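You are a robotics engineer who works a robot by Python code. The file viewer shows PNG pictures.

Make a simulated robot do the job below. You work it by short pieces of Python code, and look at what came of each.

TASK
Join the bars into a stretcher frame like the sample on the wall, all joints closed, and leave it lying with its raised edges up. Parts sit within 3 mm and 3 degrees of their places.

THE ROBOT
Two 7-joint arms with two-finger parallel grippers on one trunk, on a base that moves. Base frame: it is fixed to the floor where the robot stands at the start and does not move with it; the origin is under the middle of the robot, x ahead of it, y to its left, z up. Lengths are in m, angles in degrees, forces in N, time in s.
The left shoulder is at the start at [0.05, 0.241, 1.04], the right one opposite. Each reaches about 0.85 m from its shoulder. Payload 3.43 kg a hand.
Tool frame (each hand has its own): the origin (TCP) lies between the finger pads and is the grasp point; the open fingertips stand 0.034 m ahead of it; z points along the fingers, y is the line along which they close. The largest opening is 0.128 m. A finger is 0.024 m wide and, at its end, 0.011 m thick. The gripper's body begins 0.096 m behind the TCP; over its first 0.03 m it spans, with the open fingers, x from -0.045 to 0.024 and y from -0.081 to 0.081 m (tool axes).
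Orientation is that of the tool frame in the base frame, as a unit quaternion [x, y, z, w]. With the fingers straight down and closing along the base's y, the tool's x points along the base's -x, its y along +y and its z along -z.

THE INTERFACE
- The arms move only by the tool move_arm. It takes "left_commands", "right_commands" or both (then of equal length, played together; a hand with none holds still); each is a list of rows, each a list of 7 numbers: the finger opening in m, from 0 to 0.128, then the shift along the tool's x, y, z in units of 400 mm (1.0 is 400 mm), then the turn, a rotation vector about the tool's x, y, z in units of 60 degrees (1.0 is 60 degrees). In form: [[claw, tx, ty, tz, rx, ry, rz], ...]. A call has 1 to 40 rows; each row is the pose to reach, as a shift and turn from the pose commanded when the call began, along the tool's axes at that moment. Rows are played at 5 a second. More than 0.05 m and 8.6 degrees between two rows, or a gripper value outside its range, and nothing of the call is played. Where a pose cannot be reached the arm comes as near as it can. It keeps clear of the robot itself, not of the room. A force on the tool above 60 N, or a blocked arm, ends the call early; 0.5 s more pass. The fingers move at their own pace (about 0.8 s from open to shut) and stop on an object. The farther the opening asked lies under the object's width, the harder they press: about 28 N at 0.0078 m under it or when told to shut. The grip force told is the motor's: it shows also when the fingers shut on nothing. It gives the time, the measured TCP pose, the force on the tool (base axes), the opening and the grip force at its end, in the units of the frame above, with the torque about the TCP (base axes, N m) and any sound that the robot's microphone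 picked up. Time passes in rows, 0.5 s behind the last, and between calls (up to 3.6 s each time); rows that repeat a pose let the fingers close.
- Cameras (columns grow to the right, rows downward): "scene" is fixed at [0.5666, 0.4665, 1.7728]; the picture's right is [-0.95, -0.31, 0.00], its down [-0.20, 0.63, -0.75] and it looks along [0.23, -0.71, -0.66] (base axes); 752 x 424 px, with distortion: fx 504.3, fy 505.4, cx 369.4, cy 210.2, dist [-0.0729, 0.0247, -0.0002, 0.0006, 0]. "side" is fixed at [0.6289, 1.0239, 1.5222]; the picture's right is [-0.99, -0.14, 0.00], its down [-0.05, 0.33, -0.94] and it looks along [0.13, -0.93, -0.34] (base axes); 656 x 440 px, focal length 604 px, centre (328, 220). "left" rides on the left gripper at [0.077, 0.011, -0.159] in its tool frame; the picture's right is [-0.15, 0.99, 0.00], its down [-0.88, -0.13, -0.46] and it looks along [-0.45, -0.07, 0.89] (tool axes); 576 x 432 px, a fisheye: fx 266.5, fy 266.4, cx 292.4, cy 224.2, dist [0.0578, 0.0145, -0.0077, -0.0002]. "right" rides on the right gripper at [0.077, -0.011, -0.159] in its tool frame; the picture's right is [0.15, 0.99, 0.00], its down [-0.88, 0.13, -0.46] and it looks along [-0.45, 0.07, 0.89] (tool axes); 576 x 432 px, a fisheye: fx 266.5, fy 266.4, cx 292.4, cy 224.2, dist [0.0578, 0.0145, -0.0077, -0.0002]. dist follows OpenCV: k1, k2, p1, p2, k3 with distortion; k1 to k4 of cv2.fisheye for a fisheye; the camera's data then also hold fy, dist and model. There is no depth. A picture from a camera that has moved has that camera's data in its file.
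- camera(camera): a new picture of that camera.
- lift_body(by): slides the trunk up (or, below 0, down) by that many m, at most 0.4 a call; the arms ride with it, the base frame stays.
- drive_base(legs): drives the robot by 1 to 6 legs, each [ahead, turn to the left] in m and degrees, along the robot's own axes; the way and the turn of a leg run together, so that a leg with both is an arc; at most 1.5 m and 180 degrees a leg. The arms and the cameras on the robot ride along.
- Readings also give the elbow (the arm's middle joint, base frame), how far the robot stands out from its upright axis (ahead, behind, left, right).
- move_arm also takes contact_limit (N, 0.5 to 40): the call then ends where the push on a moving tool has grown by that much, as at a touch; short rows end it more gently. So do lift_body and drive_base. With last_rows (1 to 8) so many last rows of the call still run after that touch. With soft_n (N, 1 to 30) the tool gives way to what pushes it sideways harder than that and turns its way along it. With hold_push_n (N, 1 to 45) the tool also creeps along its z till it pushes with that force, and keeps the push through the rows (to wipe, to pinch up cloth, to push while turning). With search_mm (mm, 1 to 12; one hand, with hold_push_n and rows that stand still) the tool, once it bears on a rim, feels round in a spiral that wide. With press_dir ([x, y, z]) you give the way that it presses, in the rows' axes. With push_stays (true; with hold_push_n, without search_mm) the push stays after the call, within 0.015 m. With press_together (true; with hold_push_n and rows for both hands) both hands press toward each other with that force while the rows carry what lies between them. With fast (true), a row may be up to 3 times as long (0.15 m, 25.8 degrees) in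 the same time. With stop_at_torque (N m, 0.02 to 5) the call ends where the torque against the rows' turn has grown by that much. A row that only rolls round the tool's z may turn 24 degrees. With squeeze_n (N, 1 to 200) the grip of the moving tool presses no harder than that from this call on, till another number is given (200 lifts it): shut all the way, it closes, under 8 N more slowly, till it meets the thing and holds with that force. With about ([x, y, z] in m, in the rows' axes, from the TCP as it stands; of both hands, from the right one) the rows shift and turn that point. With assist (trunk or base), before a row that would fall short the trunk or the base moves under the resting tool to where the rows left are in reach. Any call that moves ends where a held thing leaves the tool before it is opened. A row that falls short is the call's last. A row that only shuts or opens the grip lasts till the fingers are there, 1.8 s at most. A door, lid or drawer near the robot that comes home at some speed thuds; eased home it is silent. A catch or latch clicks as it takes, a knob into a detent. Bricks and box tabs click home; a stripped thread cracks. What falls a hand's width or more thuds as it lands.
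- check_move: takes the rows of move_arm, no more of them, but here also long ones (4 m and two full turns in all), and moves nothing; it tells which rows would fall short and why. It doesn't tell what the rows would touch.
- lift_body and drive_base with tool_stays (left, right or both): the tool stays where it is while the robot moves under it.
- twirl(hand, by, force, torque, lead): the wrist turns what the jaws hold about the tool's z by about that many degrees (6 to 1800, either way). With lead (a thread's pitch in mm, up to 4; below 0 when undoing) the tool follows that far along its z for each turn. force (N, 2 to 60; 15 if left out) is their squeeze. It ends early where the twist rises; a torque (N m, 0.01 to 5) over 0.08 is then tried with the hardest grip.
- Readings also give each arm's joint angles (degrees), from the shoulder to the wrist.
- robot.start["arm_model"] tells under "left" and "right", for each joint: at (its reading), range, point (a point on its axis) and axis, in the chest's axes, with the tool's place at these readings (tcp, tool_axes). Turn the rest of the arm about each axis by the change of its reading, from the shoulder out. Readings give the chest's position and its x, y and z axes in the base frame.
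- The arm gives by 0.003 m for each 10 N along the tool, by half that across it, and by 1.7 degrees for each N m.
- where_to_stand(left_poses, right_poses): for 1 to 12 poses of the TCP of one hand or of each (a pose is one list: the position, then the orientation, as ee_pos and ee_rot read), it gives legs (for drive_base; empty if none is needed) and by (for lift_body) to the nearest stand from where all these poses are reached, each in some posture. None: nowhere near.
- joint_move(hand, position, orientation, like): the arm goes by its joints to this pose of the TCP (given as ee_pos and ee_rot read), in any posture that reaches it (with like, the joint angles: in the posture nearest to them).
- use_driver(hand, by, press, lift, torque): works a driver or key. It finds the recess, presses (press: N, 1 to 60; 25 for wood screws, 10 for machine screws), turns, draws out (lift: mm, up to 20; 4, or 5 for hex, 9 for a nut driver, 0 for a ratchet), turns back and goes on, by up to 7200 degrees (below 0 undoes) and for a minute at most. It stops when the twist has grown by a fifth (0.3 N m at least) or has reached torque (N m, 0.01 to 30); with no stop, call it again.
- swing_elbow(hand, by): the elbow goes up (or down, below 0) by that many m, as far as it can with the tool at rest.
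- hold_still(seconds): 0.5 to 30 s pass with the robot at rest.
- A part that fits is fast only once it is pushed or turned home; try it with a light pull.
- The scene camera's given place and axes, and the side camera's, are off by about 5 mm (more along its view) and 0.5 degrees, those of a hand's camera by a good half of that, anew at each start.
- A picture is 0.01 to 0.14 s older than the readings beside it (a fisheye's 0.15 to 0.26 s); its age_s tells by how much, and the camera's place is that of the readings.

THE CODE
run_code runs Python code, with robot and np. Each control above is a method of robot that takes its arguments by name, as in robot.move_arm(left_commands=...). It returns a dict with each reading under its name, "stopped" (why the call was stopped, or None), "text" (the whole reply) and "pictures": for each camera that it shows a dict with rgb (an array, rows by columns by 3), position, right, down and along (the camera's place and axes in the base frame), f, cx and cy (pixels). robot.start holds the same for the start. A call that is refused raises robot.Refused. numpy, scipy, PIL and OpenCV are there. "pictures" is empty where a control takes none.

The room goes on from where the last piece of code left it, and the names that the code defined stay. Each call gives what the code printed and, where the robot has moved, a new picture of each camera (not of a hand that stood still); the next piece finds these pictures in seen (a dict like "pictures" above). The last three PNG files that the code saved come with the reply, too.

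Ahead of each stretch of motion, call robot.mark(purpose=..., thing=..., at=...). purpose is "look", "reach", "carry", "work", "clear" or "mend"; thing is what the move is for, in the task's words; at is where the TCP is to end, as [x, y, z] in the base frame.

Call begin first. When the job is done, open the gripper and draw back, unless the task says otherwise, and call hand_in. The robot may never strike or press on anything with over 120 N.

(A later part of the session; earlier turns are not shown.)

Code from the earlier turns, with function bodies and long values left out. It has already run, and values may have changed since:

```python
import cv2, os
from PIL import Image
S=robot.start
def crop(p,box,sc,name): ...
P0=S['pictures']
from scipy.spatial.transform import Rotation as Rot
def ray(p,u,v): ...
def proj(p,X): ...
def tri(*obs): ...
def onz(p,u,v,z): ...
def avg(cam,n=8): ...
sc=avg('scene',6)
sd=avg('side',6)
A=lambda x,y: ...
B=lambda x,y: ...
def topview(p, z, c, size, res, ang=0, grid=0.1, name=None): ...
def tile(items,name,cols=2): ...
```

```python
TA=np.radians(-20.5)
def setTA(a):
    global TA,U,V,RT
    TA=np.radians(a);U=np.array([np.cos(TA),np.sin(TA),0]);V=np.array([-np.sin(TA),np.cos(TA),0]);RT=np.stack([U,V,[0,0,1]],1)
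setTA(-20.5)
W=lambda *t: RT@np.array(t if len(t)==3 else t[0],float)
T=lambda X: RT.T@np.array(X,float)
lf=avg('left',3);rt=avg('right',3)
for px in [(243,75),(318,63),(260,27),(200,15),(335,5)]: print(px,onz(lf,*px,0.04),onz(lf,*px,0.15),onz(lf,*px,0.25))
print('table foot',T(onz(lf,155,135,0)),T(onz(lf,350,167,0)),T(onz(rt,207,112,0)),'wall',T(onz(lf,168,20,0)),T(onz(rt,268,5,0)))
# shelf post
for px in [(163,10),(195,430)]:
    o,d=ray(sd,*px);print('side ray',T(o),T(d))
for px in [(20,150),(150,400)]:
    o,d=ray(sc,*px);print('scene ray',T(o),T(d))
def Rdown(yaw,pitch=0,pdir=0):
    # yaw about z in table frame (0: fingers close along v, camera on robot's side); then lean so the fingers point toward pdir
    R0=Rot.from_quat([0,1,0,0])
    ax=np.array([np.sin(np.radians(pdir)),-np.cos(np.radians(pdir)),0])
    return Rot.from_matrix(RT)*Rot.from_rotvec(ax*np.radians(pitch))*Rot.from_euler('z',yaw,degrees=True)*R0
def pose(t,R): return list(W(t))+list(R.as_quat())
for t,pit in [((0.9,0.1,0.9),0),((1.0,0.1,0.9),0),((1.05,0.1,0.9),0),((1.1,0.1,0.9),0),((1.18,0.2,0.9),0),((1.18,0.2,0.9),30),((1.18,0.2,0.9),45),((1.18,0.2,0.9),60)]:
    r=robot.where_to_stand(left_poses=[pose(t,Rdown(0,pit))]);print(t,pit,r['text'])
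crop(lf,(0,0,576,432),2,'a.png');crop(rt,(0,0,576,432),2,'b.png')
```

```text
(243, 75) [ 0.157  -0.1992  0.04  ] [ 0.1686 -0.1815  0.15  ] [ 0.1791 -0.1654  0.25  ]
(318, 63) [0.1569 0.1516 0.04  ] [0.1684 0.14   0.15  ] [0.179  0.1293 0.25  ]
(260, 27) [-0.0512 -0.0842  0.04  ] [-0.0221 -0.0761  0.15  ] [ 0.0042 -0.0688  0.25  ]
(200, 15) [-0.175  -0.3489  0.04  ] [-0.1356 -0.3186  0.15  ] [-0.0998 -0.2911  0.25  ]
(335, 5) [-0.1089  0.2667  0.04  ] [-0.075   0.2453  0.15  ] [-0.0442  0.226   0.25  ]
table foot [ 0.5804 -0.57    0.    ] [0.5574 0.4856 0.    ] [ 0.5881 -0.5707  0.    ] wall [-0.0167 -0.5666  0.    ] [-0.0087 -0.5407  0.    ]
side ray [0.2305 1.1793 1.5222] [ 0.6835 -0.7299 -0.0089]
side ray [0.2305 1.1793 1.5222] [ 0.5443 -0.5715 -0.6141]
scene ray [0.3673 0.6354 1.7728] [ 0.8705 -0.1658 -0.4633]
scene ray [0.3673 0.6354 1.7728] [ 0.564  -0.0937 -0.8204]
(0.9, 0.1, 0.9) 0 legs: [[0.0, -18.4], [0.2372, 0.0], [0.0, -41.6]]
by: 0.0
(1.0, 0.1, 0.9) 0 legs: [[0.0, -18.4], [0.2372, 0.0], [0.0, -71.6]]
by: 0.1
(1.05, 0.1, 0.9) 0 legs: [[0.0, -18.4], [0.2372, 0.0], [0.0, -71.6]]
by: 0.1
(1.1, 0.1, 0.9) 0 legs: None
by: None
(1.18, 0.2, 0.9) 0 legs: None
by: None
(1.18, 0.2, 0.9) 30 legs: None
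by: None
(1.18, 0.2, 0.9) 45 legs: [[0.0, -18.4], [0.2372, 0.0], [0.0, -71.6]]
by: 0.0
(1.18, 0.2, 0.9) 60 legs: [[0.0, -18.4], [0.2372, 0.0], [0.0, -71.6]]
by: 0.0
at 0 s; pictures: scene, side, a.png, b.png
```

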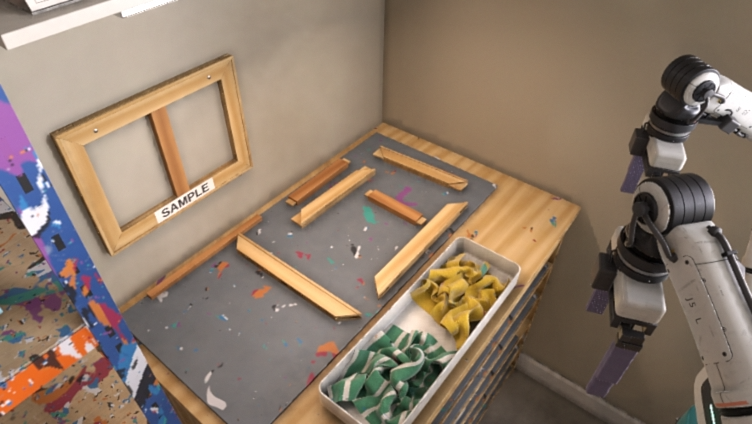

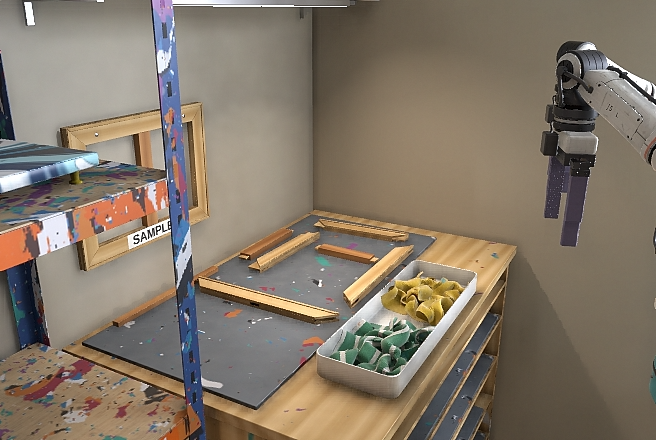

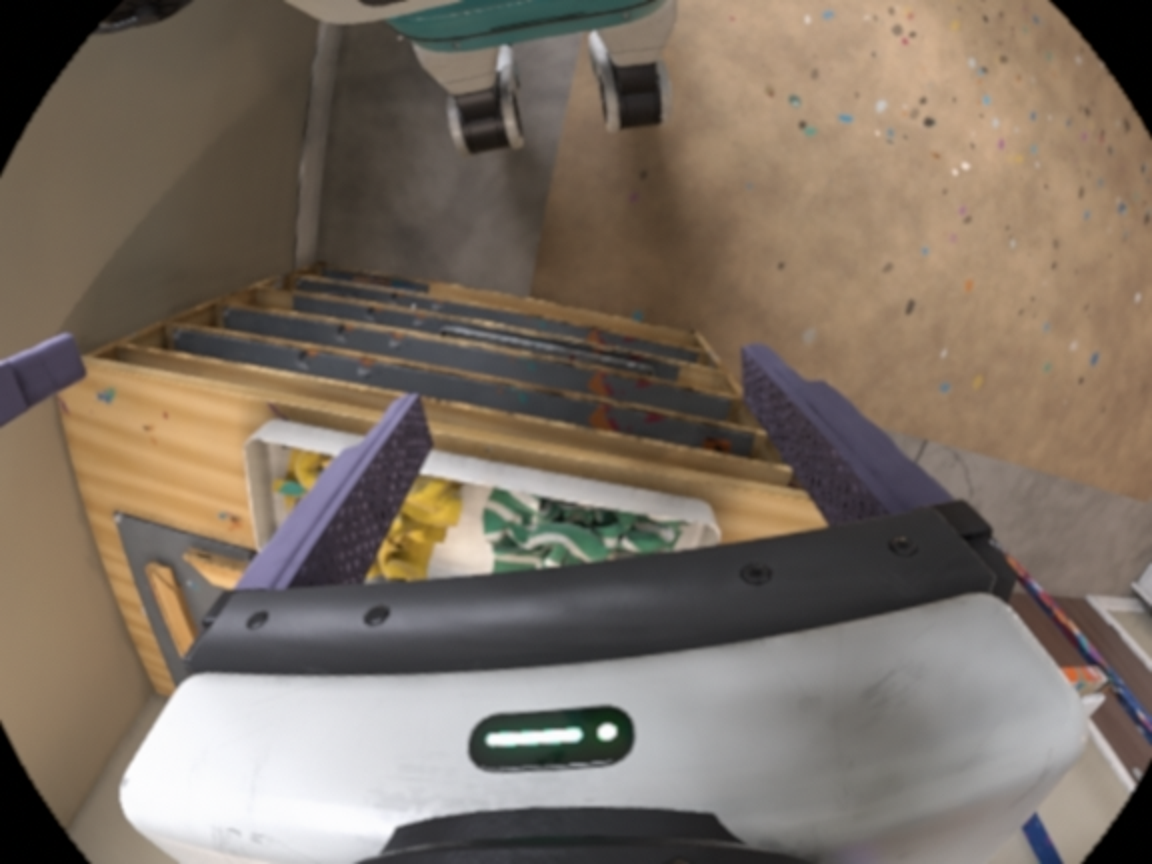

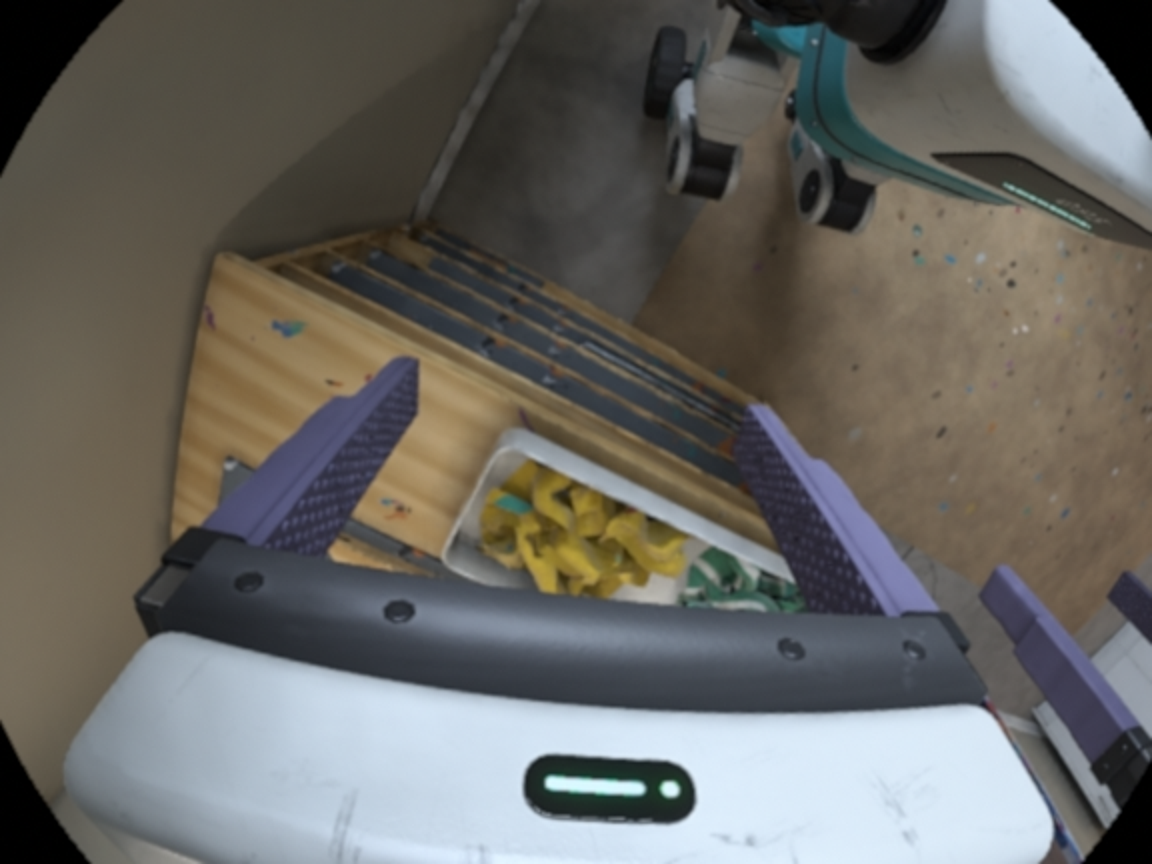

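```python
from scipy.optimize import least_squares
ta=topview(sc,0.855,(0.8,-0.35),(1.1,1.4),0.001,0,0);tb=topview(sd,0.855,(0.8,-0.35),(1.1,1.4),0.001,0,0)
spots=[((324,220),(327,237)),((424,267),(426,285)),((360,160),(362,177)),((517,313),(514,329)),((713,297),(709,316)),((654,358),(650,378)),((703,417),(696,436)),((792,478),(785,496)),((848,472),(840,490)),((620,523),(614,540)),((1004,652),(990,671)),((751,574),(743,591)),((424,517),(422,532)),((485,365),(484,382)),((505,398),(503,415)),((696,215),(693,237)),((432,99),(433,117)),((407,425),(405,440)),((656,432),(652,450)),((706,480),(700,497)),((1080,779),(1061,796)),((674,268),(670,289)),((731,529),(724,547))]
def tv2w(j,i,z=0.855): return np.array([0.8+(550-i)*.001,-0.35+(700-j)*.001,z])
obs=[]
for a,b in spots:
    h=16
    t=ta[a[1]-h:a[1]+h+1,a[0]-h:a[0]+h+1];s=cv2.GaussianBlur(tb,(0,0),1)[b[1]-h-5:b[1]+h+6,b[0]-h-5:b[0]+h+6]
    m=cv2.matchTemplate(s,t,cv2.TM_CCOEFF_NORMED);_,mx,_,l=cv2.minMaxLoc(m)
    if mx<0.7 or min(l)==0 or max(l)==10: print('skip',a,mx);continue
    x,y=l;dx=.5*(m[y,x-1]-m[y,x+1])/(m[y,x-1]-2*m[y,x]+m[y,x+1]);dy=.5*(m[y-1,x]-m[y+1,x])/(m[y-1,x]-2*m[y,x]+m[y+1,x])
    bb=(b[0]+x-5+dx,b[1]+y-5+dy)
    obs.append((proj(sc,tv2w(*a))[0],proj(sd,tv2w(*bb))[0],tv2w(*a)))
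f=lambda o,s,x,y:(o[0]+(x+.5)/s-.5,o[1]+(y+.5)/s-.5)
known=[('sd',(0.3848,-0.063,1.1617),f((530,140),7,101,545)),('sd',(0.3608,-0.063,1.1617),f((530,140),7,196,548)),('sd',(0.3848,0.076,1.1617),f((530,140),7,219,741)),('sd',(0.3608,0.076,1.1617),f((530,140),7,323,747)),
('sc',(0.3848,-0.063,1.1617),f((570,280),6.5,109,205)),('sc',(0.3608,-0.063,1.1617),f((570,280),6.5,210,222)),('sc',(0.3173,-0.381,1.1587),f((600,120),5,104,355)),('sc',(0.2933,-0.381,1.1587),f((600,120),5,172,367))]
for c,X,uv in known: print(c,proj(sc if c=='sc' else sd,X)[0]-uv)
def adj(p,x):
    q=dict(p);R=Rot.from_rotvec(x[3:6]).as_matrix()
    M=np.stack([p['right'],p['down'],p['along']],1);u_,s_,vt=np.linalg.svd(M);M=R@u_@vt
    q['position']=p['position']+x[:3];q['right'],q['down'],q['along']=M.T;return q
def res(x):
    a=adj(sc,x[:6]);b=adj(sd,x[6:12]);z=x[12];r=[]
    P=np.c_[x[13:].reshape(-1,2),np.full(len(obs),z)]
    r+=list(((proj(a,P)-[o[0] for o in obs])/0.3).ravel());r+=list(((proj(b,P)-[o[1] for o in obs])/0.3).ravel())
    for c,X,uv in known:r+=list((proj(a if c=='sc' else b,X)[0]-uv)/1.0)
    r+=list(x[:3]/.005)+list(x[3:6]/.008)+list(x[6:9]/.005)+list(x[9:12]/.008)
    return np.array(r)
x0=np.r_[np.zeros(12),0.855,np.array([o[2][:2] for o in obs]).ravel()]
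s=least_squares(res,x0,loss='soft_l1');print(s.x[:13],np.sqrt(np.mean(s.fun**2)))
print(np.sqrt(np.diag(np.linalg.inv(s.jac.T@s.jac)))[:15])
CX={'scene':s.x[:6].copy(),'side':s.x[6:12].copy()};ZM=s.x[12]
sc2=adj(sc,CX['scene']);sd2=adj(sd,CX['side'])
c=W(0.92,0,0)[:2]
topview(sc2,ZM,c,(0.85,1.3),0.0008,-20.5,0.1,'a.png');topview(sd2,ZM,c,(0.85,1.3),0.0008,-20.5,0.1,'b.png')
print('knee',tri((lf,243,76),(rt,350,98)),tri((lf,320,64),(rt,420,115)))
```

```text
skip (751, 574) 0.6706240177154541
skip (674, 268) -0.03557631000876427
sd [ 1.089  -3.6635]
sd [ 1.2213 -3.4791]
sd [ 0.9046 -3.6777]
sd [ 1.6382 -3.7474]
sc [7.8025 5.5406]
sc [8.8455 6.793 ]
sc [7.5732 5.7968]
sc [6.9618 5.8987]
[-0.0073  0.     -0.0019  0.006   0.0041 -0.0062  0.0007  0.      0.0026 -0.0028  0.0037 -0.0008  0.8699] 0.3098246980542591
[0.0045 0.0032 0.0036 0.0041 0.0064 0.0032 0.0033 0.0039 0.0031 0.0021 0.0035 0.0028 0.0039 0.0051 0.006 ]
knee (array([ 0.2006, -0.1371,  0.4287]), [np.float64(0.0005592886690088981), np.float64(0.0005592886690088734)]) (array([0.2026, 0.1142, 0.4507]), [np.float64(0.0014724750596698025), np.float64(0.0014724750596698285)])
at 0 s; pictures: a.png, b.png
```

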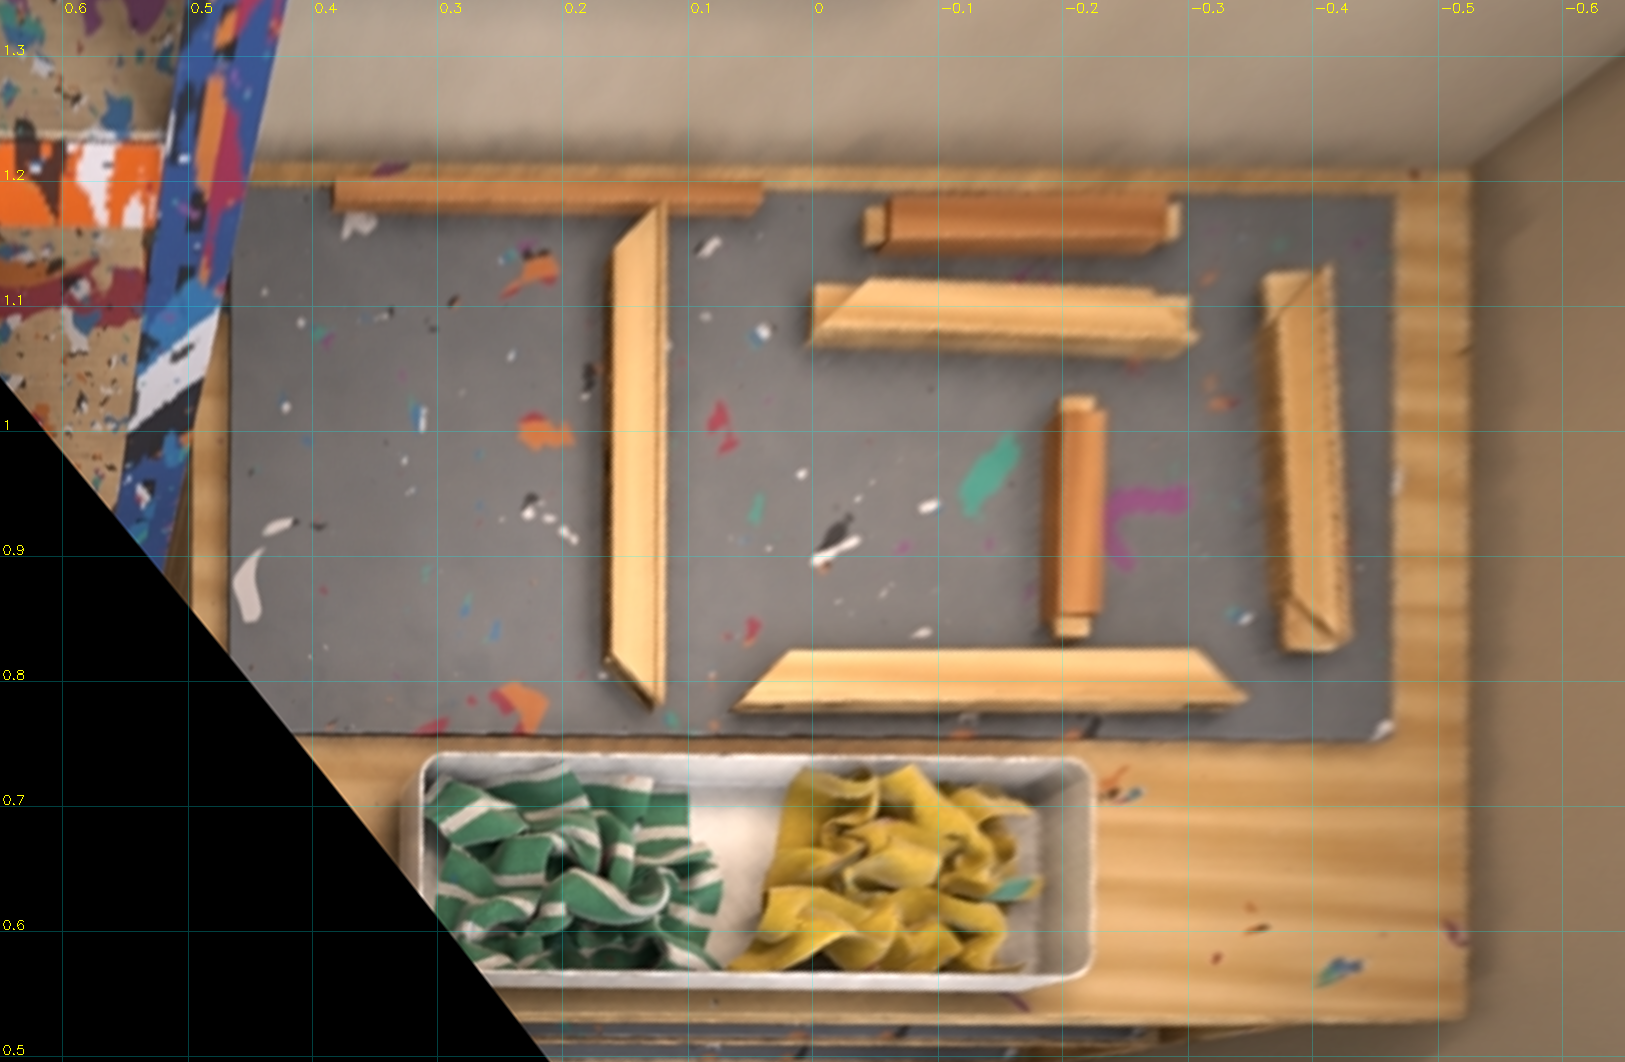

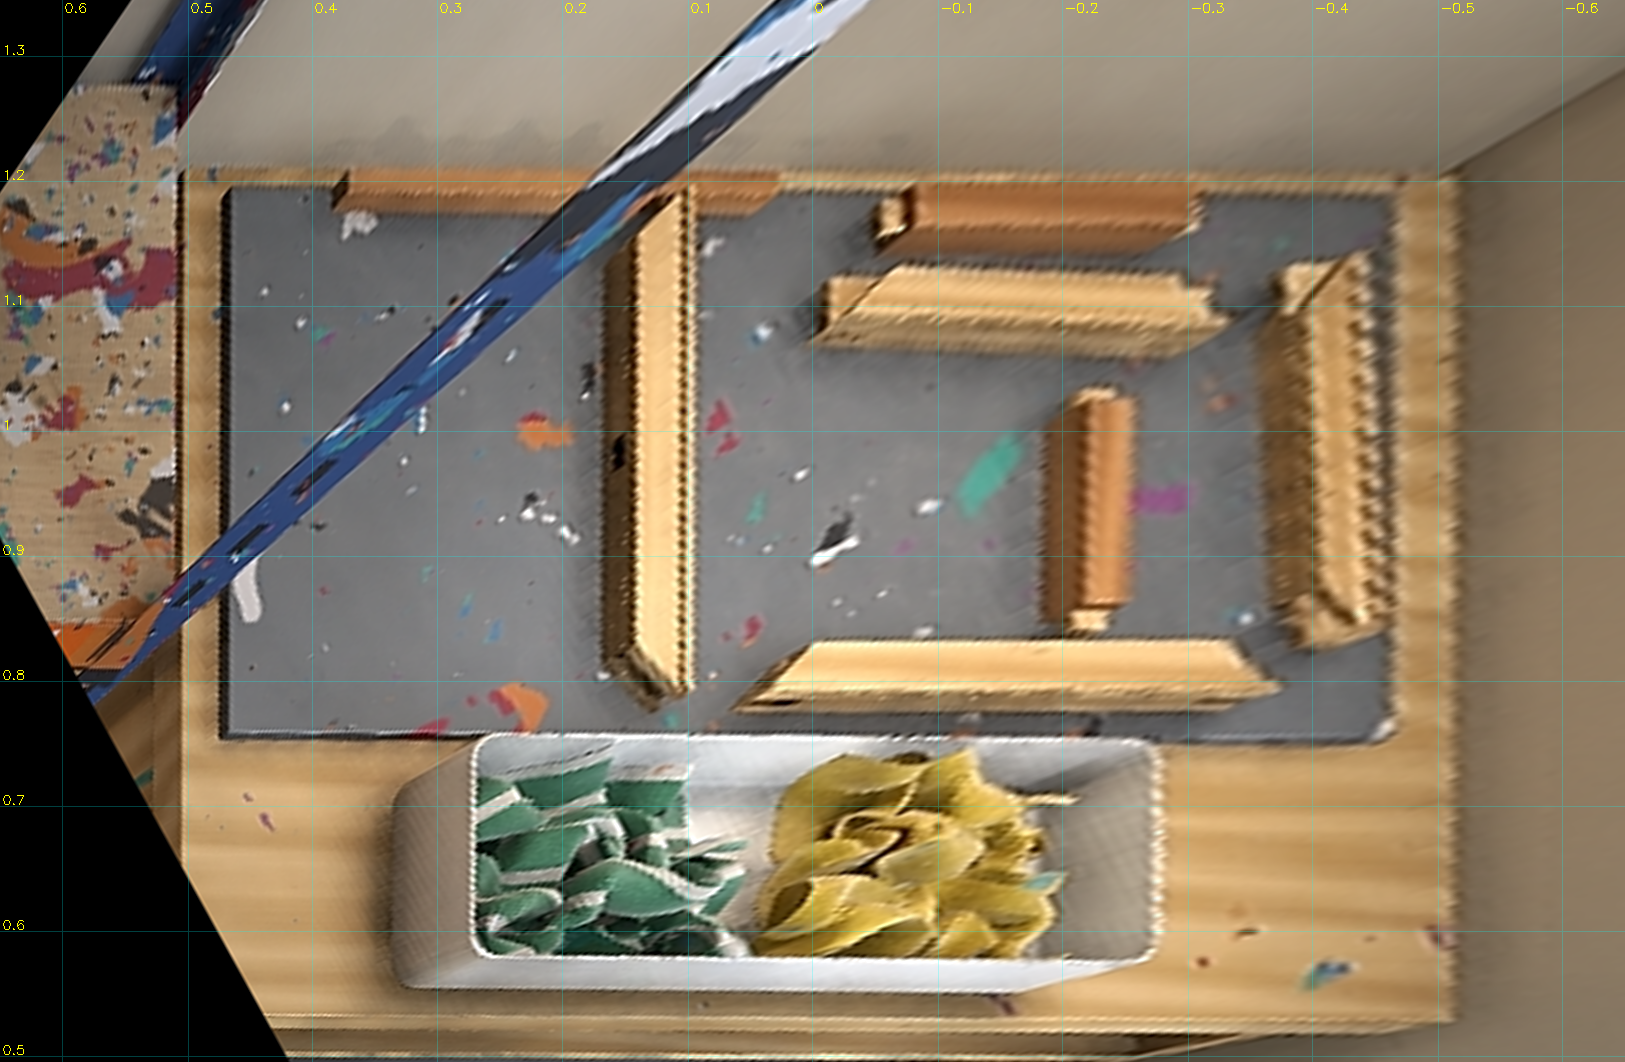

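```python
setTA(-20.8)
C=lambda x,y:(sc2,30+(x+.5)/4-.5,40+(y+.5)/4-.5)
D=lambda x,y:(sd2,(x+.5)/2-.5,(y+.5)/2-.5)
for n,a,b in [('nail1',(263,361),(193,269)),('nail2',(715,148),(366,231)),('TL back',(80,374),(121,256)),('TR front',(812,64),(403,205)),('BR front',(888,508),(417,434)),('BL front',(331,862),(173,541))]:
    X,e=tri(C(*a),D(*b));print(n,T(X),e[0])
def onu(p,x,y,u,k=0):
    o,d=ray(p,x,y);o=T(o);d=T(d);return o+d*(u-o[k])/d[k]
# room corner line
def vline(a,b):
    o1,d1=[T(q)[:2] for q in ray(*a)];o2,d2=[T(q)[:2] for q in ray(*b)]
    t=np.linalg.solve(np.c_[d1,-d2],o2-o1);return o1+d1*t[0]
print('room corner',vline((sc2,384.5,60),(sd2,312.5,100)))
print('post',vline((sc2,112,300),(sd2,193,270)))
print('wall shelf',onu(sd2,303,18,1.22),onu(sd2,28,25,1.22))
print('tray rim',T(tri((sc2,462,237),(sd2,416,260))[0]),T(tri((sc2,521,268),(sd2,476,273))[0]))
# gripper body: white corners in the left camera, in tool axes
for px in [(60,393),(545,360),(100,337),(500,298),(92,328),(505,287)]:
    o,d=ray(lf,*px);Rr=Rot.from_quat(S['left_ee_rot']).as_matrix();o=Rr.T@(o-S['left_ee_pos']);d=Rr.T@d
    print(px,o+d*(0.024-o[0])/d[0],o+d*(0.015-o[0])/d[0])
for px in [(322,45),(325,58),(335,14)]: print('wheel',onz(rt,*px,0.1),onz(rt,*px,0.2))
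for px in [(333,90),(350,98),(370,85)]: print('knee',onz(rt,*px,0.44))
for px in [(466,78),(520,110)]: print('chest',onz(rt,*px,1.0),onz(rt,*px,1.1))
AM=S['arm_model']
def fk(h,q,full=False):
    m=AM[h];R=np.eye(3);t=np.zeros(3);pts=[];axs=[]
    for i in range(7):
        p=np.array(m['point'][i]);a=np.array(m['axis'][i]);a=a/np.linalg.norm(a)
        pts.append(R@p+t);axs.append(R@a)
        Ri=cv2.Rodrigues(a*np.radians(q[i]-m['at'][i]))[0]
        t=R@(p-Ri@p)+t;R=R@Ri
    P=R@np.array(m['tcp'])+t;Rt=R@np.array(m['tool_axes']).T
    return (P,Rt,np.array(pts),np.array(axs)) if full else (P,Rt)
for h in ('left','right'):
    P,Rt,pts,axs=fk(h,[0,0,0,0,0,0,0],True);print(h,P,'\n',Rt,'\n',np.c_[pts,axs])
for q4 in (2,10,20,30,40,50,60):
    pts=fk('left',[0,0,0,q4,0,0,0],True)[2];print(q4,np.linalg.norm(pts[5]-pts[1]))
```

```text
nail1 [1.2243 0.3434 1.2756] 0.00025336473245046433
nail2 [1.2234 0.0858 1.2759] 0.0007699200264837897
TL back [1.2401 0.413  1.2989] 0.000350920463885282
TR front [1.2234 0.0158 1.2972] 0.0013179471782502458
BR front [1.2222 0.0201 1.    ] 0.0005438657861255998
BL front [1.2239 0.412  1.0001] 0.0007555072836156744
room corner [ 1.2596 -0.5874]
post [0.8129 0.5399]
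wall shelf [ 1.22   -0.4652  1.4883] [1.22   0.4631 1.4902]
tray rim [ 0.7137 -0.178   0.9102] [ 0.5567 -0.1755  0.9099]
(60, 393) [ 0.024  -0.0613 -0.1345] [ 0.015  -0.0734 -0.1307]
(545, 360) [ 0.024   0.0608 -0.1352] [ 0.015   0.0691 -0.1314]
(100, 337) [ 0.024  -0.0589 -0.1127] [ 0.015  -0.0707 -0.1052]
(500, 298) [ 0.024   0.0615 -0.1132] [ 0.015   0.07   -0.1058]
(92, 328) [ 0.024  -0.0655 -0.1089] [ 0.015  -0.0783 -0.1008]
(505, 287) [ 0.024   0.0659 -0.1097] [ 0.015   0.0751 -0.1017]
wheel [-0.0207 -0.2335  0.1   ] [-0.0009 -0.2411  0.2   ]
wheel [ 0.0345 -0.2113  0.1   ] [ 0.0499 -0.2206  0.2   ]
wheel [-0.1709 -0.2     0.1   ] [-0.1391 -0.2102  0.2   ]
knee [ 0.1852 -0.1997  0.44  ]
knee [ 0.2004 -0.1393  0.44  ]
knee [ 0.1438 -0.0814  0.44  ]
chest [ 0.1478 -0.0981  1.    ] [ 0.1704 -0.1633  1.1   ]
chest [0.1598 0.0162 1.    ] [ 0.1789 -0.0815  1.1   ]
left [ 0.0498  0.2412 -0.846 ] 
 [[-1.     -0.0002 -0.    ]
 [-0.0002  1.      0.    ]
 [ 0.      0.     -1.    ]] 
 [[ 0.05    0.1768  0.      0.     -1.      0.    ]
 [ 0.05    0.2412  0.      1.      0.     -0.    ]
 [ 0.05    0.2411 -0.093  -0.     -0.0001  1.    ]
 [ 0.07    0.2412 -0.31    0.0001 -1.     -0.0001]
 [ 0.05    0.2412 -0.406   0.     -0.0001  1.    ]
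 [ 0.0499  0.2412 -0.61    0.0002 -1.     -0.    ]
 [ 0.0499  0.2412 -0.665   0.     -0.      1.    ]]
right [ 0.05   -0.2411 -0.8461] 
 [[-1.      0.     -0.    ]
 [ 0.      1.     -0.0001]
 [ 0.     -0.0001 -1.    ]] 
 [[ 0.05   -0.1767  0.      0.     -1.      0.    ]
 [ 0.05   -0.2411  0.     -1.      0.      0.    ]
 [ 0.05   -0.2411 -0.093  -0.      0.0001 -1.    ]
 [ 0.07   -0.241  -0.3101 -0.     -1.     -0.    ]
 [ 0.05   -0.241  -0.406   0.0001  0.     -1.    ]
 [ 0.05   -0.2411 -0.6101 -0.0001 -1.     -0.    ]
 [ 0.05   -0.2411 -0.6651 -0.     -0.0001 -1.    ]]
2 0.6105926250366775
10 0.6111611376266521
20 0.6076868250932093
30 0.5995889160069557
40 0.5869290926602124
50 0.5698037916746446
60 0.5483434784371974
at 0 s; pictures: none, as the robot has not moved
```

```python
for px in [(507,275),(503,320),(497,380),(490,430)]: print('carcass',onu(sd2,*px,-0.50,1))
for px in [(553,262),(535,320),(518,362)]: print('carcass sc',onu(sc2,*px,-0.50,1))
RTr=Rot.from_matrix(RT)
def RD(yaw,lean=0,roll=0):
    # table-frame orientation. yaw 180: camera toward wall; lean: fingers tip toward the camera side (along the bar); roll: about tool x
    return Rot.from_euler('z',yaw,degrees=True)*Rot.from_quat([0,1,0,0])*Rot.from_euler('x',roll,degrees=True)*Rot.from_euler('y',lean,degrees=True)
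print(RD(180,20).as_matrix(),RD(270,10,8).as_matrix())
def rowof(c,p,R,g):
    return [float(g)]+list(c[1].inv().apply(np.array(p)-c[0])/0.4)+list(np.degrees((c[1].inv()*R).as_rotvec())/60)
def emu(base,dz,wps):
    c=(np.array(S['right_ee_pos']),Rot.from_quat(S['right_ee_rot']))
    Rb=Rot.from_euler('z',base[2],degrees=True).inv()
    rows=[rowof(c,Rb.apply(np.array(p)-[base[0],base[1],dz]),Rb*R,0.08) for p,R in wps]
    r=robot.check_move(right_commands=rows);return r
zg=0.905
pre=[((0.8,0.35,1.1),RD(20)),((0.9,0.25,1.05),RD(300)),((0.95,0.2,1.0),RD(230))]
r=emu((0.28,0.18,90),0.0,pre+[((0.98,0.15,0.97),RD(180)),((0.98,0.15,zg),RD(180)),((0.98,0.15,0.94),RD(180)),((1.0,0.2,0.94),RD(270)),((1.1,0.215,zg),RD(270))]);print(r)
pre2=[((p[0],p[1]-0.36,p[2]),R) for p,R in pre]
for dz in (0,0.05,0.1):
  for roll in (6,9,12):
    sg=1 if RD(270,0,8).as_matrix()[0,2]>0 else -1
    r=emu((0.29,-0.18,90),dz,pre2+[((1.1,-0.16,0.97),RD(270,10,sg*roll)),((1.165,-0.16,0.935),RD(270,10,sg*roll)),((1.165,-0.16,zg),RD(270,10,sg*roll))]);print(dz,roll,r['text'])
```

```text
carcass [ 0.5462 -0.5     0.7768]
carcass [ 0.543  -0.5     0.6279]
carcass [ 0.5404 -0.5     0.4157]
carcass [ 0.5445 -0.5     0.2236]
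carcass sc [ 0.5488 -0.5     0.6526]
carcass sc [ 0.5382 -0.5     0.3696]
carcass sc [ 0.5412 -0.5     0.1025]
[[ 0.9397 -0.      0.342 ]
 [-0.     -1.     -0.    ]
 [ 0.342   0.     -0.9397]] [[ 0.0242  0.9903 -0.1371]
 [ 0.9848 -0.      0.1736]
 [ 0.172  -0.1392 -0.9752]]
{'stopped': None, 'text': 'right hand would fall short: row 3, 4, 5, 6, 7 (row 3: joint 6, 7 at its end (1 is at the shoulder); short by 0.056 m and 185.0 degrees; another posture of the arm reaches the last pose; with assist the robot looks for a place from which the rows are in reach)', 'right hand would fall short': 'row 3, 4, 5, 6, 7 (row 3: joint 6, 7 at its end (1 is at the shoulder); short by 0.056 m and 185.0 degrees; another posture of the arm reaches the last pose; with assist the robot looks for a place from which the rows are in reach)', 'pictures': {}}
0 6 right hand would fall short: row 3, 4, 5, 6 (row 3: joint 6, 7 at its end (1 is at the shoulder); short by 0.056 m and 183.0 degrees; the last pose is in reach with the trunk moved by 0.1 m; with assist the robot looks for a place from which the rows are in reach)
0 9 right hand would fall short: row 3, 4, 5 (row 3: joint 6, 7 at its end (1 is at the shoulder); short by 0.056 m and 183.0 degrees; another posture of the arm reaches the last pose; with assist the robot looks for a place from which the rows are in reach)
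0 12 right hand would fall short: row 3, 4 (row 3: joint 6, 7 at its end (1 is at the shoulder); short by 0.056 m and 183.0 degrees; another posture of the arm reaches the last pose; with assist the robot looks for a place from which the rows are in reach)
0.05 6 right hand would fall short: row 3, 4, 5 (row 3: joint 6, 7 at its end (1 is at the shoulder); short by 0.055 m and 181.0 degrees; the last pose is in reach with the trunk moved by 0.05 m; with assist the robot looks for a place from which the rows are in reach)
0.05 9 right hand would fall short: row 3, 4 (row 3: joint 6, 7 at its end (1 is at the shoulder); short by 0.055 m and 181.0 degrees; another posture of the arm reaches the last pose; with assist the robot looks for a place from which the rows are in reach)
0.05 12 right hand would fall short: row 3, 4 (row 3: joint 6, 7 at its end (1 is at the shoulder); short by 0.055 m and 181.0 degrees; another posture of the arm reaches the last pose; with assist the robot looks for a place from which the rows are in reach)
0.1 6 right hand would fall short: row 3, 4, 5 (row 3: joint 6, 7 at its end (1 is at the shoulder); short by 0.055 m and 181.0 degrees; another posture of the arm reaches the last pose; with assist the robot looks for a place from which the rows are in reach)
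0.1 9 right hand would fall short: row 3, 4 (row 3: joint 6, 7 at its end (1 is at the shoulder); short by 0.055 m and 181.0 degrees; another posture of the arm reaches the last pose; with assist the robot looks for a place from which the rows are in reach)
0.1 12 right hand would fall short: row 3, 4 (row 3: joint 6, 7 at its end (1 is at the shoulder); short by 0.055 m and 181.0 degrees; another posture of the arm reaches the last pose; with assist the robot looks for a place from which the rows are in reach)
at 0 s; pictures: scene, side
```

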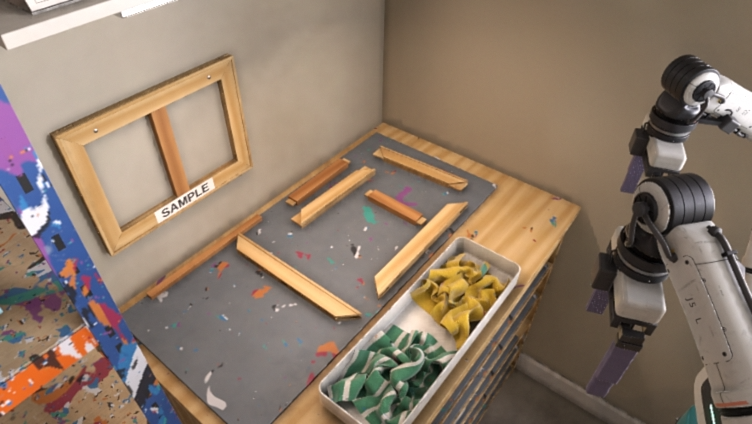

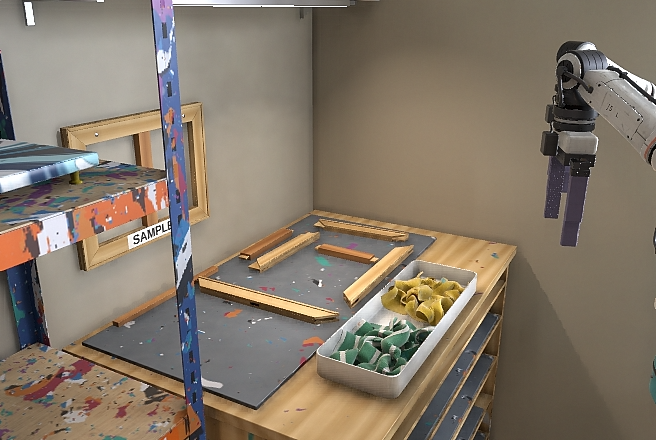

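```python
def mkrows(c,seq):
    rows=[];prev=np.zeros(3)
    for p,R,g in seq:
        rv=np.degrees((c[1].inv()*R).as_rotvec());n=np.linalg.norm(rv)
        if n>1e-6:
            alt=rv*(n-360)/n
            if np.linalg.norm(alt-prev)<np.linalg.norm(rv-prev): rv=alt
        prev=rv
        rows.append([float(g)]+[float(x) for x in c[1].inv().apply(np.array(p)-c[0])/0.4]+[float(x) for x in rv/60])
    return rows
def emu(base,dz,wps):
    c=(np.array(S['right_ee_pos']),Rot.from_quat(S['right_ee_rot']))
    Rb=Rot.from_euler('z',base[2],degrees=True).inv()
    rows=mkrows(c,[(Rb.apply(np.array(p)-[base[0],base[1],dz]),Rb*R,0.08) for p,R in wps])
    return robot.check_move(right_commands=rows)['text']
for dz in (0,0.05,0.1):
    print('dz',dz)
    print(' L1',emu((0.27,0.18,90),dz,pre+[((0.98,0.15,0.97),RD(180)),((0.98,0.15,zg),RD(180)),((0.98,0.15,0.94),RD(180)),((1.0,0.2,0.94),RD(270)),((1.1,0.215,zg),RD(270))]))
    for roll in (6,9,12):
        print(' B',roll,emu((0.285,-0.18,90),dz,pre2+[((1.1,-0.16,0.97),RD(270,10,-roll)),((1.165,-0.16,0.935),RD(270,10,-roll)),((1.165,-0.16,zg),RD(270,10,-roll))]))
    print(' rest',emu((0.285,-0.18,90),dz,pre2+[((0.95,0.215,0.94),RD(180,10)),((1.035,0.215,zg),RD(180,10)),((0.95,0.2,0.96),RD(180,10)),((0.97,-0.39,0.96),RD(180,15)),((0.97,-0.39,zg),RD(180,15)),((1.03,0.036,zg),RD(180,15)),((1.095,-0.15,0.95),RD(270,15)),((1.095,-0.15,zg),RD(270,15)),((0.95,0.1,0.95),RD(180,15))]))
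    print(' last',emu((0.285,0.02,90),dz,pre2+[((0.95,0.394,0.94),RD(180,15)),((1.035,0.394,zg),RD(180,15)),((0.95,0.3,0.96),RD(180,10)),((0.8,-0.17,0.96),RD(270)),((0.8,-0.17,zg),RD(270)),((0.84,0.175,0.93),RD(270)),((0.9,0.175,zg),RD(270))]))
```

```text
dz 0
 L1 every row is in reach
 B 6 right hand would fall short: row 5, 6 (row 5: the arm is stretched; short by 0.028 m and 0.0 degrees; no clear posture reaches the last pose from here; it does with the tool turned by [-15.0, 0.0, -3.0] degrees about the base axes; with assist the robot looks for a place from which the rows are in reach)
 B 9 right hand would fall short: row 5, 6 (row 5: the arm is stretched; short by 0.011 m and 0.0 degrees; another posture of the arm reaches the last pose; with assist the robot looks for a place from which the rows are in reach)
 B 12 every row is in reach
 rest right hand would fall short: row 7, 8, 9 (row 7: joint 2, 6 at its end (1 is at the shoulder); short by 0.154 m and 4.0 degrees; another posture of the arm reaches the last pose; with assist the robot looks for a place from which the rows are in reach)
 last right hand would fall short: row 1, 2, 3, 4, 7, 8, 9 (row 1: joint 2, 6 at its end (1 is at the shoulder); short by 0.223 m and 39.0 degrees; another posture of the arm reaches the last pose; with assist the robot looks for a place from which the rows are in reach)
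dz 0.05
 L1 every row is in reach
 B 6 right hand would fall short: row 5, 6 (row 5: the arm is stretched; short by 0.017 m and 0.0 degrees; no clear posture reaches the last pose from here; it does with the tool turned by [-15.0, 0.0, -3.0] degrees about the base axes; with assist the robot looks for a place from which the rows are in reach)
 B 9 every row is in reach
 B 12 every row is in reach
 rest right hand would fall short: row 7, 8, 9 (row 7: joint 2, 6 at its end (1 is at the shoulder); short by 0.169 m and 4.0 degrees; another posture of the arm reaches the last pose; with assist the robot looks for a place from which the rows are in reach)
 last right hand would fall short: row 1, 2, 3, 4, 7, 8, 9 (row 1: joint 2, 6 at its end (1 is at the shoulder); short by 0.185 m and 31.0 degrees; another posture of the arm reaches the last pose; with assist the robot looks for a place from which the rows are in reach)
dz 0.1
 L1 every row is in reach
 B 6 right hand would fall short: row 5, 6 (row 5: the arm is stretched; short by 0.011 m and 0.0 degrees; no clear posture reaches the last pose from here; it does with the tool turned by [-15.0, 0.0, -3.0] degrees about the base axes; with assist the robot looks for a place from which the rows are in reach)
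 B 9 every row is in reach
 B 12 every row is in reach
 rest right hand would fall short: row 7, 8, 9 (row 7: joint 2, 6 at its end (1 is at the shoulder); short by 0.195 m and 5.0 degrees; another posture of the arm reaches the last pose; with assist the robot looks for a place from which the rows are in reach)
 last right hand would fall short: row 1, 2, 3, 4, 7, 8, 9 (row 1: joint 2, 6 at its end (1 is at the shoulder); short by 0.158 m and 25.0 degrees; another posture of the arm reaches the last pose; with assist the robot looks for a place from which the rows are in reach)
at 0 s; pictures: scene, side
```

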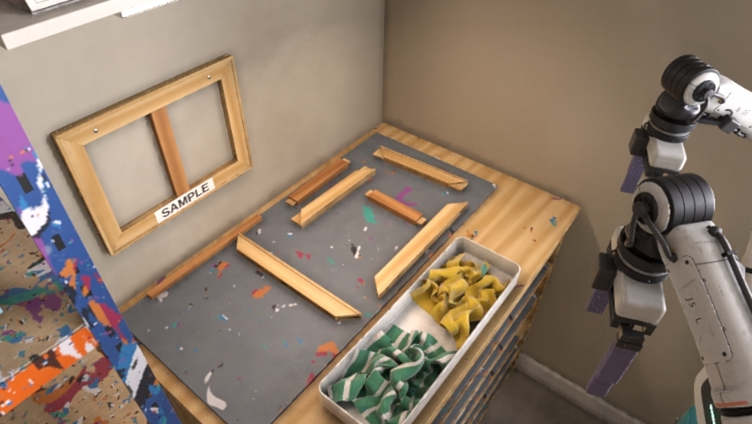

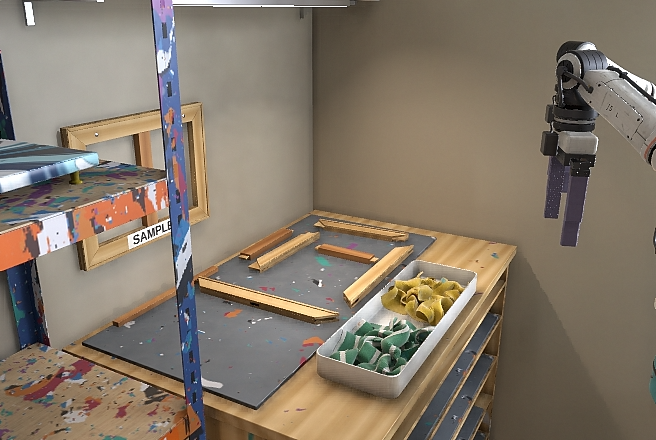

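```python
def Rax(a,deg): return cv2.Rodrigues(np.array(a,float)*np.radians(deg))[0]
def ik_all(h,P,Rm,step=10):
    s=1 if h=='left' else -1
    sh=np.array([0.05,0.2411*s,0]);w=P-0.236*Rm[:,2]-sh;d=np.linalg.norm(w)
    a=np.hypot(.31,.02);b=np.hypot(.3,.02)
    if d>a+b: return d,[]
    q4=180-np.degrees(np.arccos((a*a+b*b-d*d)/(2*a*b)))+np.degrees(np.arctan(.02/.31)+np.arctan(.02/.3))
    e0=np.array([.02,0,-.31]);R4=Rax([0,-1,0],q4);w0=e0+R4@np.array([-.02,0,-.3])
    n0=w0/d;m0=e0-n0*(e0@n0);m0/=np.linalg.norm(m0);F0=np.c_[n0,m0,np.cross(n0,m0)]
    n=w/d;up=np.array([0,0,1.])-n*n[2];up/=np.linalg.norm(up);rgt=np.cross(n,up)
    rg=np.array(AM[h]['range']);out=[]
    for sw in range(-180,180,step):
        m=up*np.cos(np.radians(sw))+rgt*np.sin(np.radians(sw));R3=np.c_[n,m,np.cross(n,m)]@F0.T
        e=Rot.from_matrix(R3).as_euler('YXZ',degrees=True)
        Rw=(R3@R4).T@Rm@np.diag([-1,1,-1]);g=Rot.from_matrix(Rw).as_euler('ZYZ',degrees=True)
        for ee in (e,[e[0]+180,180-e[1],e[2]+180]):
            for gg in (g,[g[0]+180,-g[1],g[2]+180]):
                q=np.array([-ee[0],s*ee[1],s*ee[2],q4,s*gg[0],-gg[1],s*gg[2]]);q=(q+180)%360-180
                if np.all(q>=rg[:,0])&np.all(q<=rg[:,1]): out.append((sw,q))
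    return d,out
import warnings;warnings.filterwarnings('ignore')
def show(h,base,dz,p,R,name,step=15,full=False):
    Rb=Rot.from_euler('z',base[2],degrees=True).inv()
    P=Rb.apply(np.array(p)-[base[0],base[1],1.0394+dz]);Rm=(Rb*R).as_matrix()
    d,o=ik_all(h,P,Rm,step)
    o=[(sw,q) for sw,q in o if (q[5]>0 or h=='left')]
    print(name,'d=%.3f'%d,'j2>90:',[sw for sw,q in o if q[1]>90],' j2<90:',[sw for sw,q in o if q[1]<=90])
    if full:
        for sw,q in o: print('    ',sw,q.round(0))
    if o: assert np.linalg.norm(fk(h,o[0][1])[0]-P)<0.003
show('right',(0,0,0),0,S['right_ee_pos'],Rot.from_quat(S['right_ee_rot']),'start',5,True)
b1=(0.28,0.18,90);b2=(0.285,-0.18,90);b3=(0.285,0.02,90)
K=[(b1,(0.8,0.35,1.1),RD(20),'p1'),(b1,(0.9,0.25,1.05),RD(300),'p2'),(b1,(0.98,0.15,zg),RD(180),'L1'),(b1,(1.1,0.215,zg),RD(270),'L1p'),(b2,(1.165,-0.16,zg),RD(270,10,-10),'B'),(b2,(0.95,0.215,zg),RD(180,10),'Bp'),(b2,(0.97,-0.39,zg),RD(180,15),'S2'),(b2,(0.98,0.036,zg),RD(180,15),'S2p'),(b2,(1.095,-0.15,zg),RD(270,15),'S1'),(b3,(0.98,0.394,zg),RD(180,15),'S1p'),(b3,(0.8,-0.17,zg),RD(270),'L2'),(b3,(0.85,0.175,zg),RD(270),'L2p')]
for b,p,R,n in K: show('right',b,0.08,p,R,n,30,True)
```

```text
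start d=0.471 j2>90: [55, 60]  j2<90: []
     55 [   5.  146.   27.   87.  -30.  111. -159.]
     60 [   3.  143.   31.   87.  -32.  113. -156.]
p1 d=0.373 j2>90: [90]  j2<90: [-90, -60, -30]
     -90 [110.   6.  58. 112.  59. 108. 121.]
     -60 [132.  -4.  75. 112.  45.  88. 136.]
     -30 [156.  -6.  94. 112.  25.  74. 157.]
     90 [  59.  131.  -36.  112.  -59.  108. -114.]
p2 d=0.414 j2>90: [90]  j2<90: [-90, -60, -30]
     -90 [ 108.   33.   61.  102.   71.  104. -172.]
     -60 [ 132.   24.   69.  102.   53.   83. -160.]
     -30 [ 155.   18.   81.  102.   30.   68. -142.]
     90 [ 71. 141. -59. 102. -71. 104. -62.]
L1 d=0.466 j2>90: [-60, -30, 0, 30, 60, 90, 120]  j2<90: [-120, -90, -60, -30]
     -120 [ 56.  57.  95.  88. 110. 113. -51.]
     -90 [ 94.  57.  85.  88.  88.  92. -55.]
     -60 [129.  53.  78.  88.  66.  71. -50.]
     -60 [ -51.  127. -102.   88.   66.   71.  -50.]
     -30 [161.  49.  75.  88.  38.  55. -36.]
     -30 [ -19.  131. -105.   88.   38.   55.  -36.]
     0 [   9.  137. -104.   88.    0.   48.  -10.]
     30 [ 36. 141. -99.  88. -38.  55.  16.]
     60 [ 62. 143. -93.  88. -66.  71.  30.]
     90 [ 88. 143. -87.  88. -88.  92.  35.]
     120 [ 113.  141.  -81.   88. -110.  113.   32.]
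L1p d=0.579 j2>90: [-60, -30, 0, 30, 60, 90, 120, 150]  j2<90: [-150, -120, -90, -60, -30, 150]
     -150 [  29.   71.   91.   45.  147.  112. -103.]
     -120 [  63.   70.   87.   45.  117.  103. -112.]
     -90 [  96.   69.   84.   45.   89.   92. -114.]
     -60 [ 126.   68.   83.   45.   61.   81. -111.]
     -60 [ -54.  112.  -97.   45.   61.   81. -111.]
     -30 [ 156.   67.   84.   45.   32.   73. -103.]
     -30 [ -24.  113.  -96.   45.   32.   73. -103.]
     0 [  3. 114. -94.  45.  -0.  69. -91.]
     30 [ 30. 115. -91.  45. -32.  73. -80.]
     60 [ 57. 114. -87.  45. -61.  81. -72.]
     90 [ 85. 114. -85.  45. -89.  92. -69.]
     120 [ 114.  112.  -83.   45. -117.  103.  -71.]
     150 [ -36.   69.   97.   45. -147.  112.  -80.]
     150 [ 144.  111.  -83.   45. -147.  112.  -80.]
B d=0.603 j2>90: [-60, -30, 0, 30, 60, 90, 120, 150]  j2<90: [-150, -120, -90, -60, 150]
     -150 [  -1.   80.  122.   27.  161.   96. -103.]
     -120 [  41.   83.  109.   27.  132.   92. -108.]
     -90 [ 102.   84.   78.   27.  103.   86. -111.]
     -60 [ 150.   81.   60.   27.   73.   79. -111.]
     -60 [ -30.   99. -120.   27.   73.   79. -111.]
     -30 [   1.  103. -121.   27.   43.   73. -107.]
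     0 [  25.  106. -115.   27.   12.   70. -101.]
     30 [  46.  108. -107.   27.  -20.   70.  -94.]
     60 [ 66. 110. -97.  27. -51.  74. -88.]
     90 [ 86. 110. -86.  27. -81.  80. -85.]
     120 [ 106.  109.  -76.   27. -110.   87.  -85.]
     150 [ -53.   73.  114.   27. -139.   93.  -89.]
     150 [ 127.  107.  -66.   27. -139.   93.  -89.]
Bp d=0.516 j2>90: [0, 30, 60]  j2<90: [-150, -120, -90, -60, -30, 0, 90, 120]
     -150 [ 58.  25.  49.  72. 139. 114.  19.]
     -120 [ 74.  16.  68.  72. 112.  99.   8.]
     -90 [92. 12. 88. 72. 88. 82.  5.]
     -60 [109.  15. 109.  72.  62.  64.  10.]
     -30 [125.  23. 128.  72.  30.  51.  25.]
     0 [139.  36. 146.  72.  -9.  48.  48.]
     0 [-41. 144. -34.  72.  -9.  48.  48.]
     30 [-31. 128. -17.  72. -46.  56.  68.]
     60 [-27. 111.   5.  72. -74.  72.  78.]
     90 [ 104.   83. -103.   72.  -99.   90.   79.]
     120 [  34.   72.   -9.   72. -124.  106.   72.]
S2 d=0.463 j2>90: [-60, -30, 0]  j2<90: [-120, -90, -60, 150]
     -120 [ 14.  70. 141.  89. 126. 108. -71.]
     -90 [ 97.  80.  82.  89. 104.  88. -80.]
     -60 [166.  68.  37.  89.  82.  67. -81.]
     -60 [ -14.  112. -143.   89.   82.   67.  -81.]
     -30 [  10.  129. -142.   89.   56.   47.  -72.]
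     0 [  29.  144. -134.   89.   15.   35.  -46.]
     150 [ -51.   25.  123.   89. -138.  115.   -6.]
S2p d=0.427 j2>90: [0, 30, 60, 90, 120]  j2<90: [-120, -90, -60, -30, 0, 120]
     -120 [ 68.  22.  76.  99. 115. 100. -22.]
     -90 [ 91.  19.  88.  99.  96.  78. -28.]
     -60 [115.  20. 100.  99.  76.  55. -26.]
     -30 [138.  26. 111.  99.  44.  35. -10.]
     0 [162.  36. 119.  99. -12.  28.  33.]
     0 [-18. 144. -61.  99. -12.  28.  33.]
     30 [  8. 133. -59.  99. -59.  42.  66.]
     60 [ 41. 122. -65.  99. -84.  64.  75.]
     90 [  87.  116.  -86.   99. -103.   87.   74.]
     120 [ -43.   61.   70.   99. -124.  108.   65.]
     120 [ 137.  119. -110.   99. -124.  108.   65.]
S1 d=0.575 j2>90: [-60, -30, 0, 30, 60, 90, 120, 150]  j2<90: [-120, -90, -60, -30, 150]
     -120 [  50.   74.  101.   47.  131.  110. -115.]
     -90 [  95.   75.   85.   47.  102.   99. -121.]
     -60 [ 136.   72.   73.   47.   75.   87. -121.]
     -60 [ -44.  108. -107.   47.   75.   87. -121.]
     -30 [ 170.   68.   69.   47.   46.   76. -115.]
     -30 [ -10.  112. -111.   47.   46.   76. -115.]
     0 [  17.  116. -109.   47.   16.   70. -104.]
     30 [  42.  119. -103.   47.  -16.   70.  -91.]
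     60 [ 65. 121. -96.  47. -47.  77. -80.]
     90 [ 88. 121. -87.  47. -75.  87. -74.]
     120 [ 111.  120.  -80.   47. -103.   99.  -74.]
     150 [ -46.   63.  107.   47. -131.  110.  -80.]
     150 [ 134.  117.  -73.   47. -131.  110.  -80.]
S1p d=0.509 j2>90: [0, 30, 60]  j2<90: [-150, -120, -90, -60, -30, 0, 90, 120]
     -150 [ 57.  26.  51.  75. 138. 109.  16.]
     -120 [ 73.  17.  69.  75. 112.  94.   5.]
     -90 [91. 14. 89. 75. 89. 76.  2.]
     -60 [109.  16. 108.  75.  63.  58.   6.]
     -30 [126.  25. 127.  75.  29.  45.  23.]
     0 [141.  37. 143.  75. -14.  43.  49.]
     0 [-39. 143. -37.  75. -14.  43.  49.]
     30 [-27. 127. -21.  75. -52.  53.  70.]
     60 [-18. 110.  -4.  75. -80.  70.  78.]
     90 [ 113.   87. -112.   75. -104.   88.   78.]
     120 [  23.   73.    2.   75. -128.  104.   70.]
L2 d=0.365 j2>90: [-30]  j2<90: [-90]
     -90 [ 98.  75.  80. 114.  87.  92. 170.]
     -30 [   2.  139. -142.  114.   45.   45. -168.]
L2p d=0.341 j2>90: [30, 60, 90]  j2<90: [-90, -60, -30]
     -90 [  92.   14.   86.  120.   87.   92. -133.]
     -60 [ 118.   14.   96.  120.   71.   66. -128.]
     -30 [ 144.   19.  104.  120.   47.   43. -112.]
     30 [ 19. 144. -69. 120. -47.  43. -32.]
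     60 [ 50. 136. -73. 120. -71.  66. -16.]
     90 [ 87. 131. -85. 120. -87.  92. -11.]
at 0 s; pictures: none, as the robot has not moved
```

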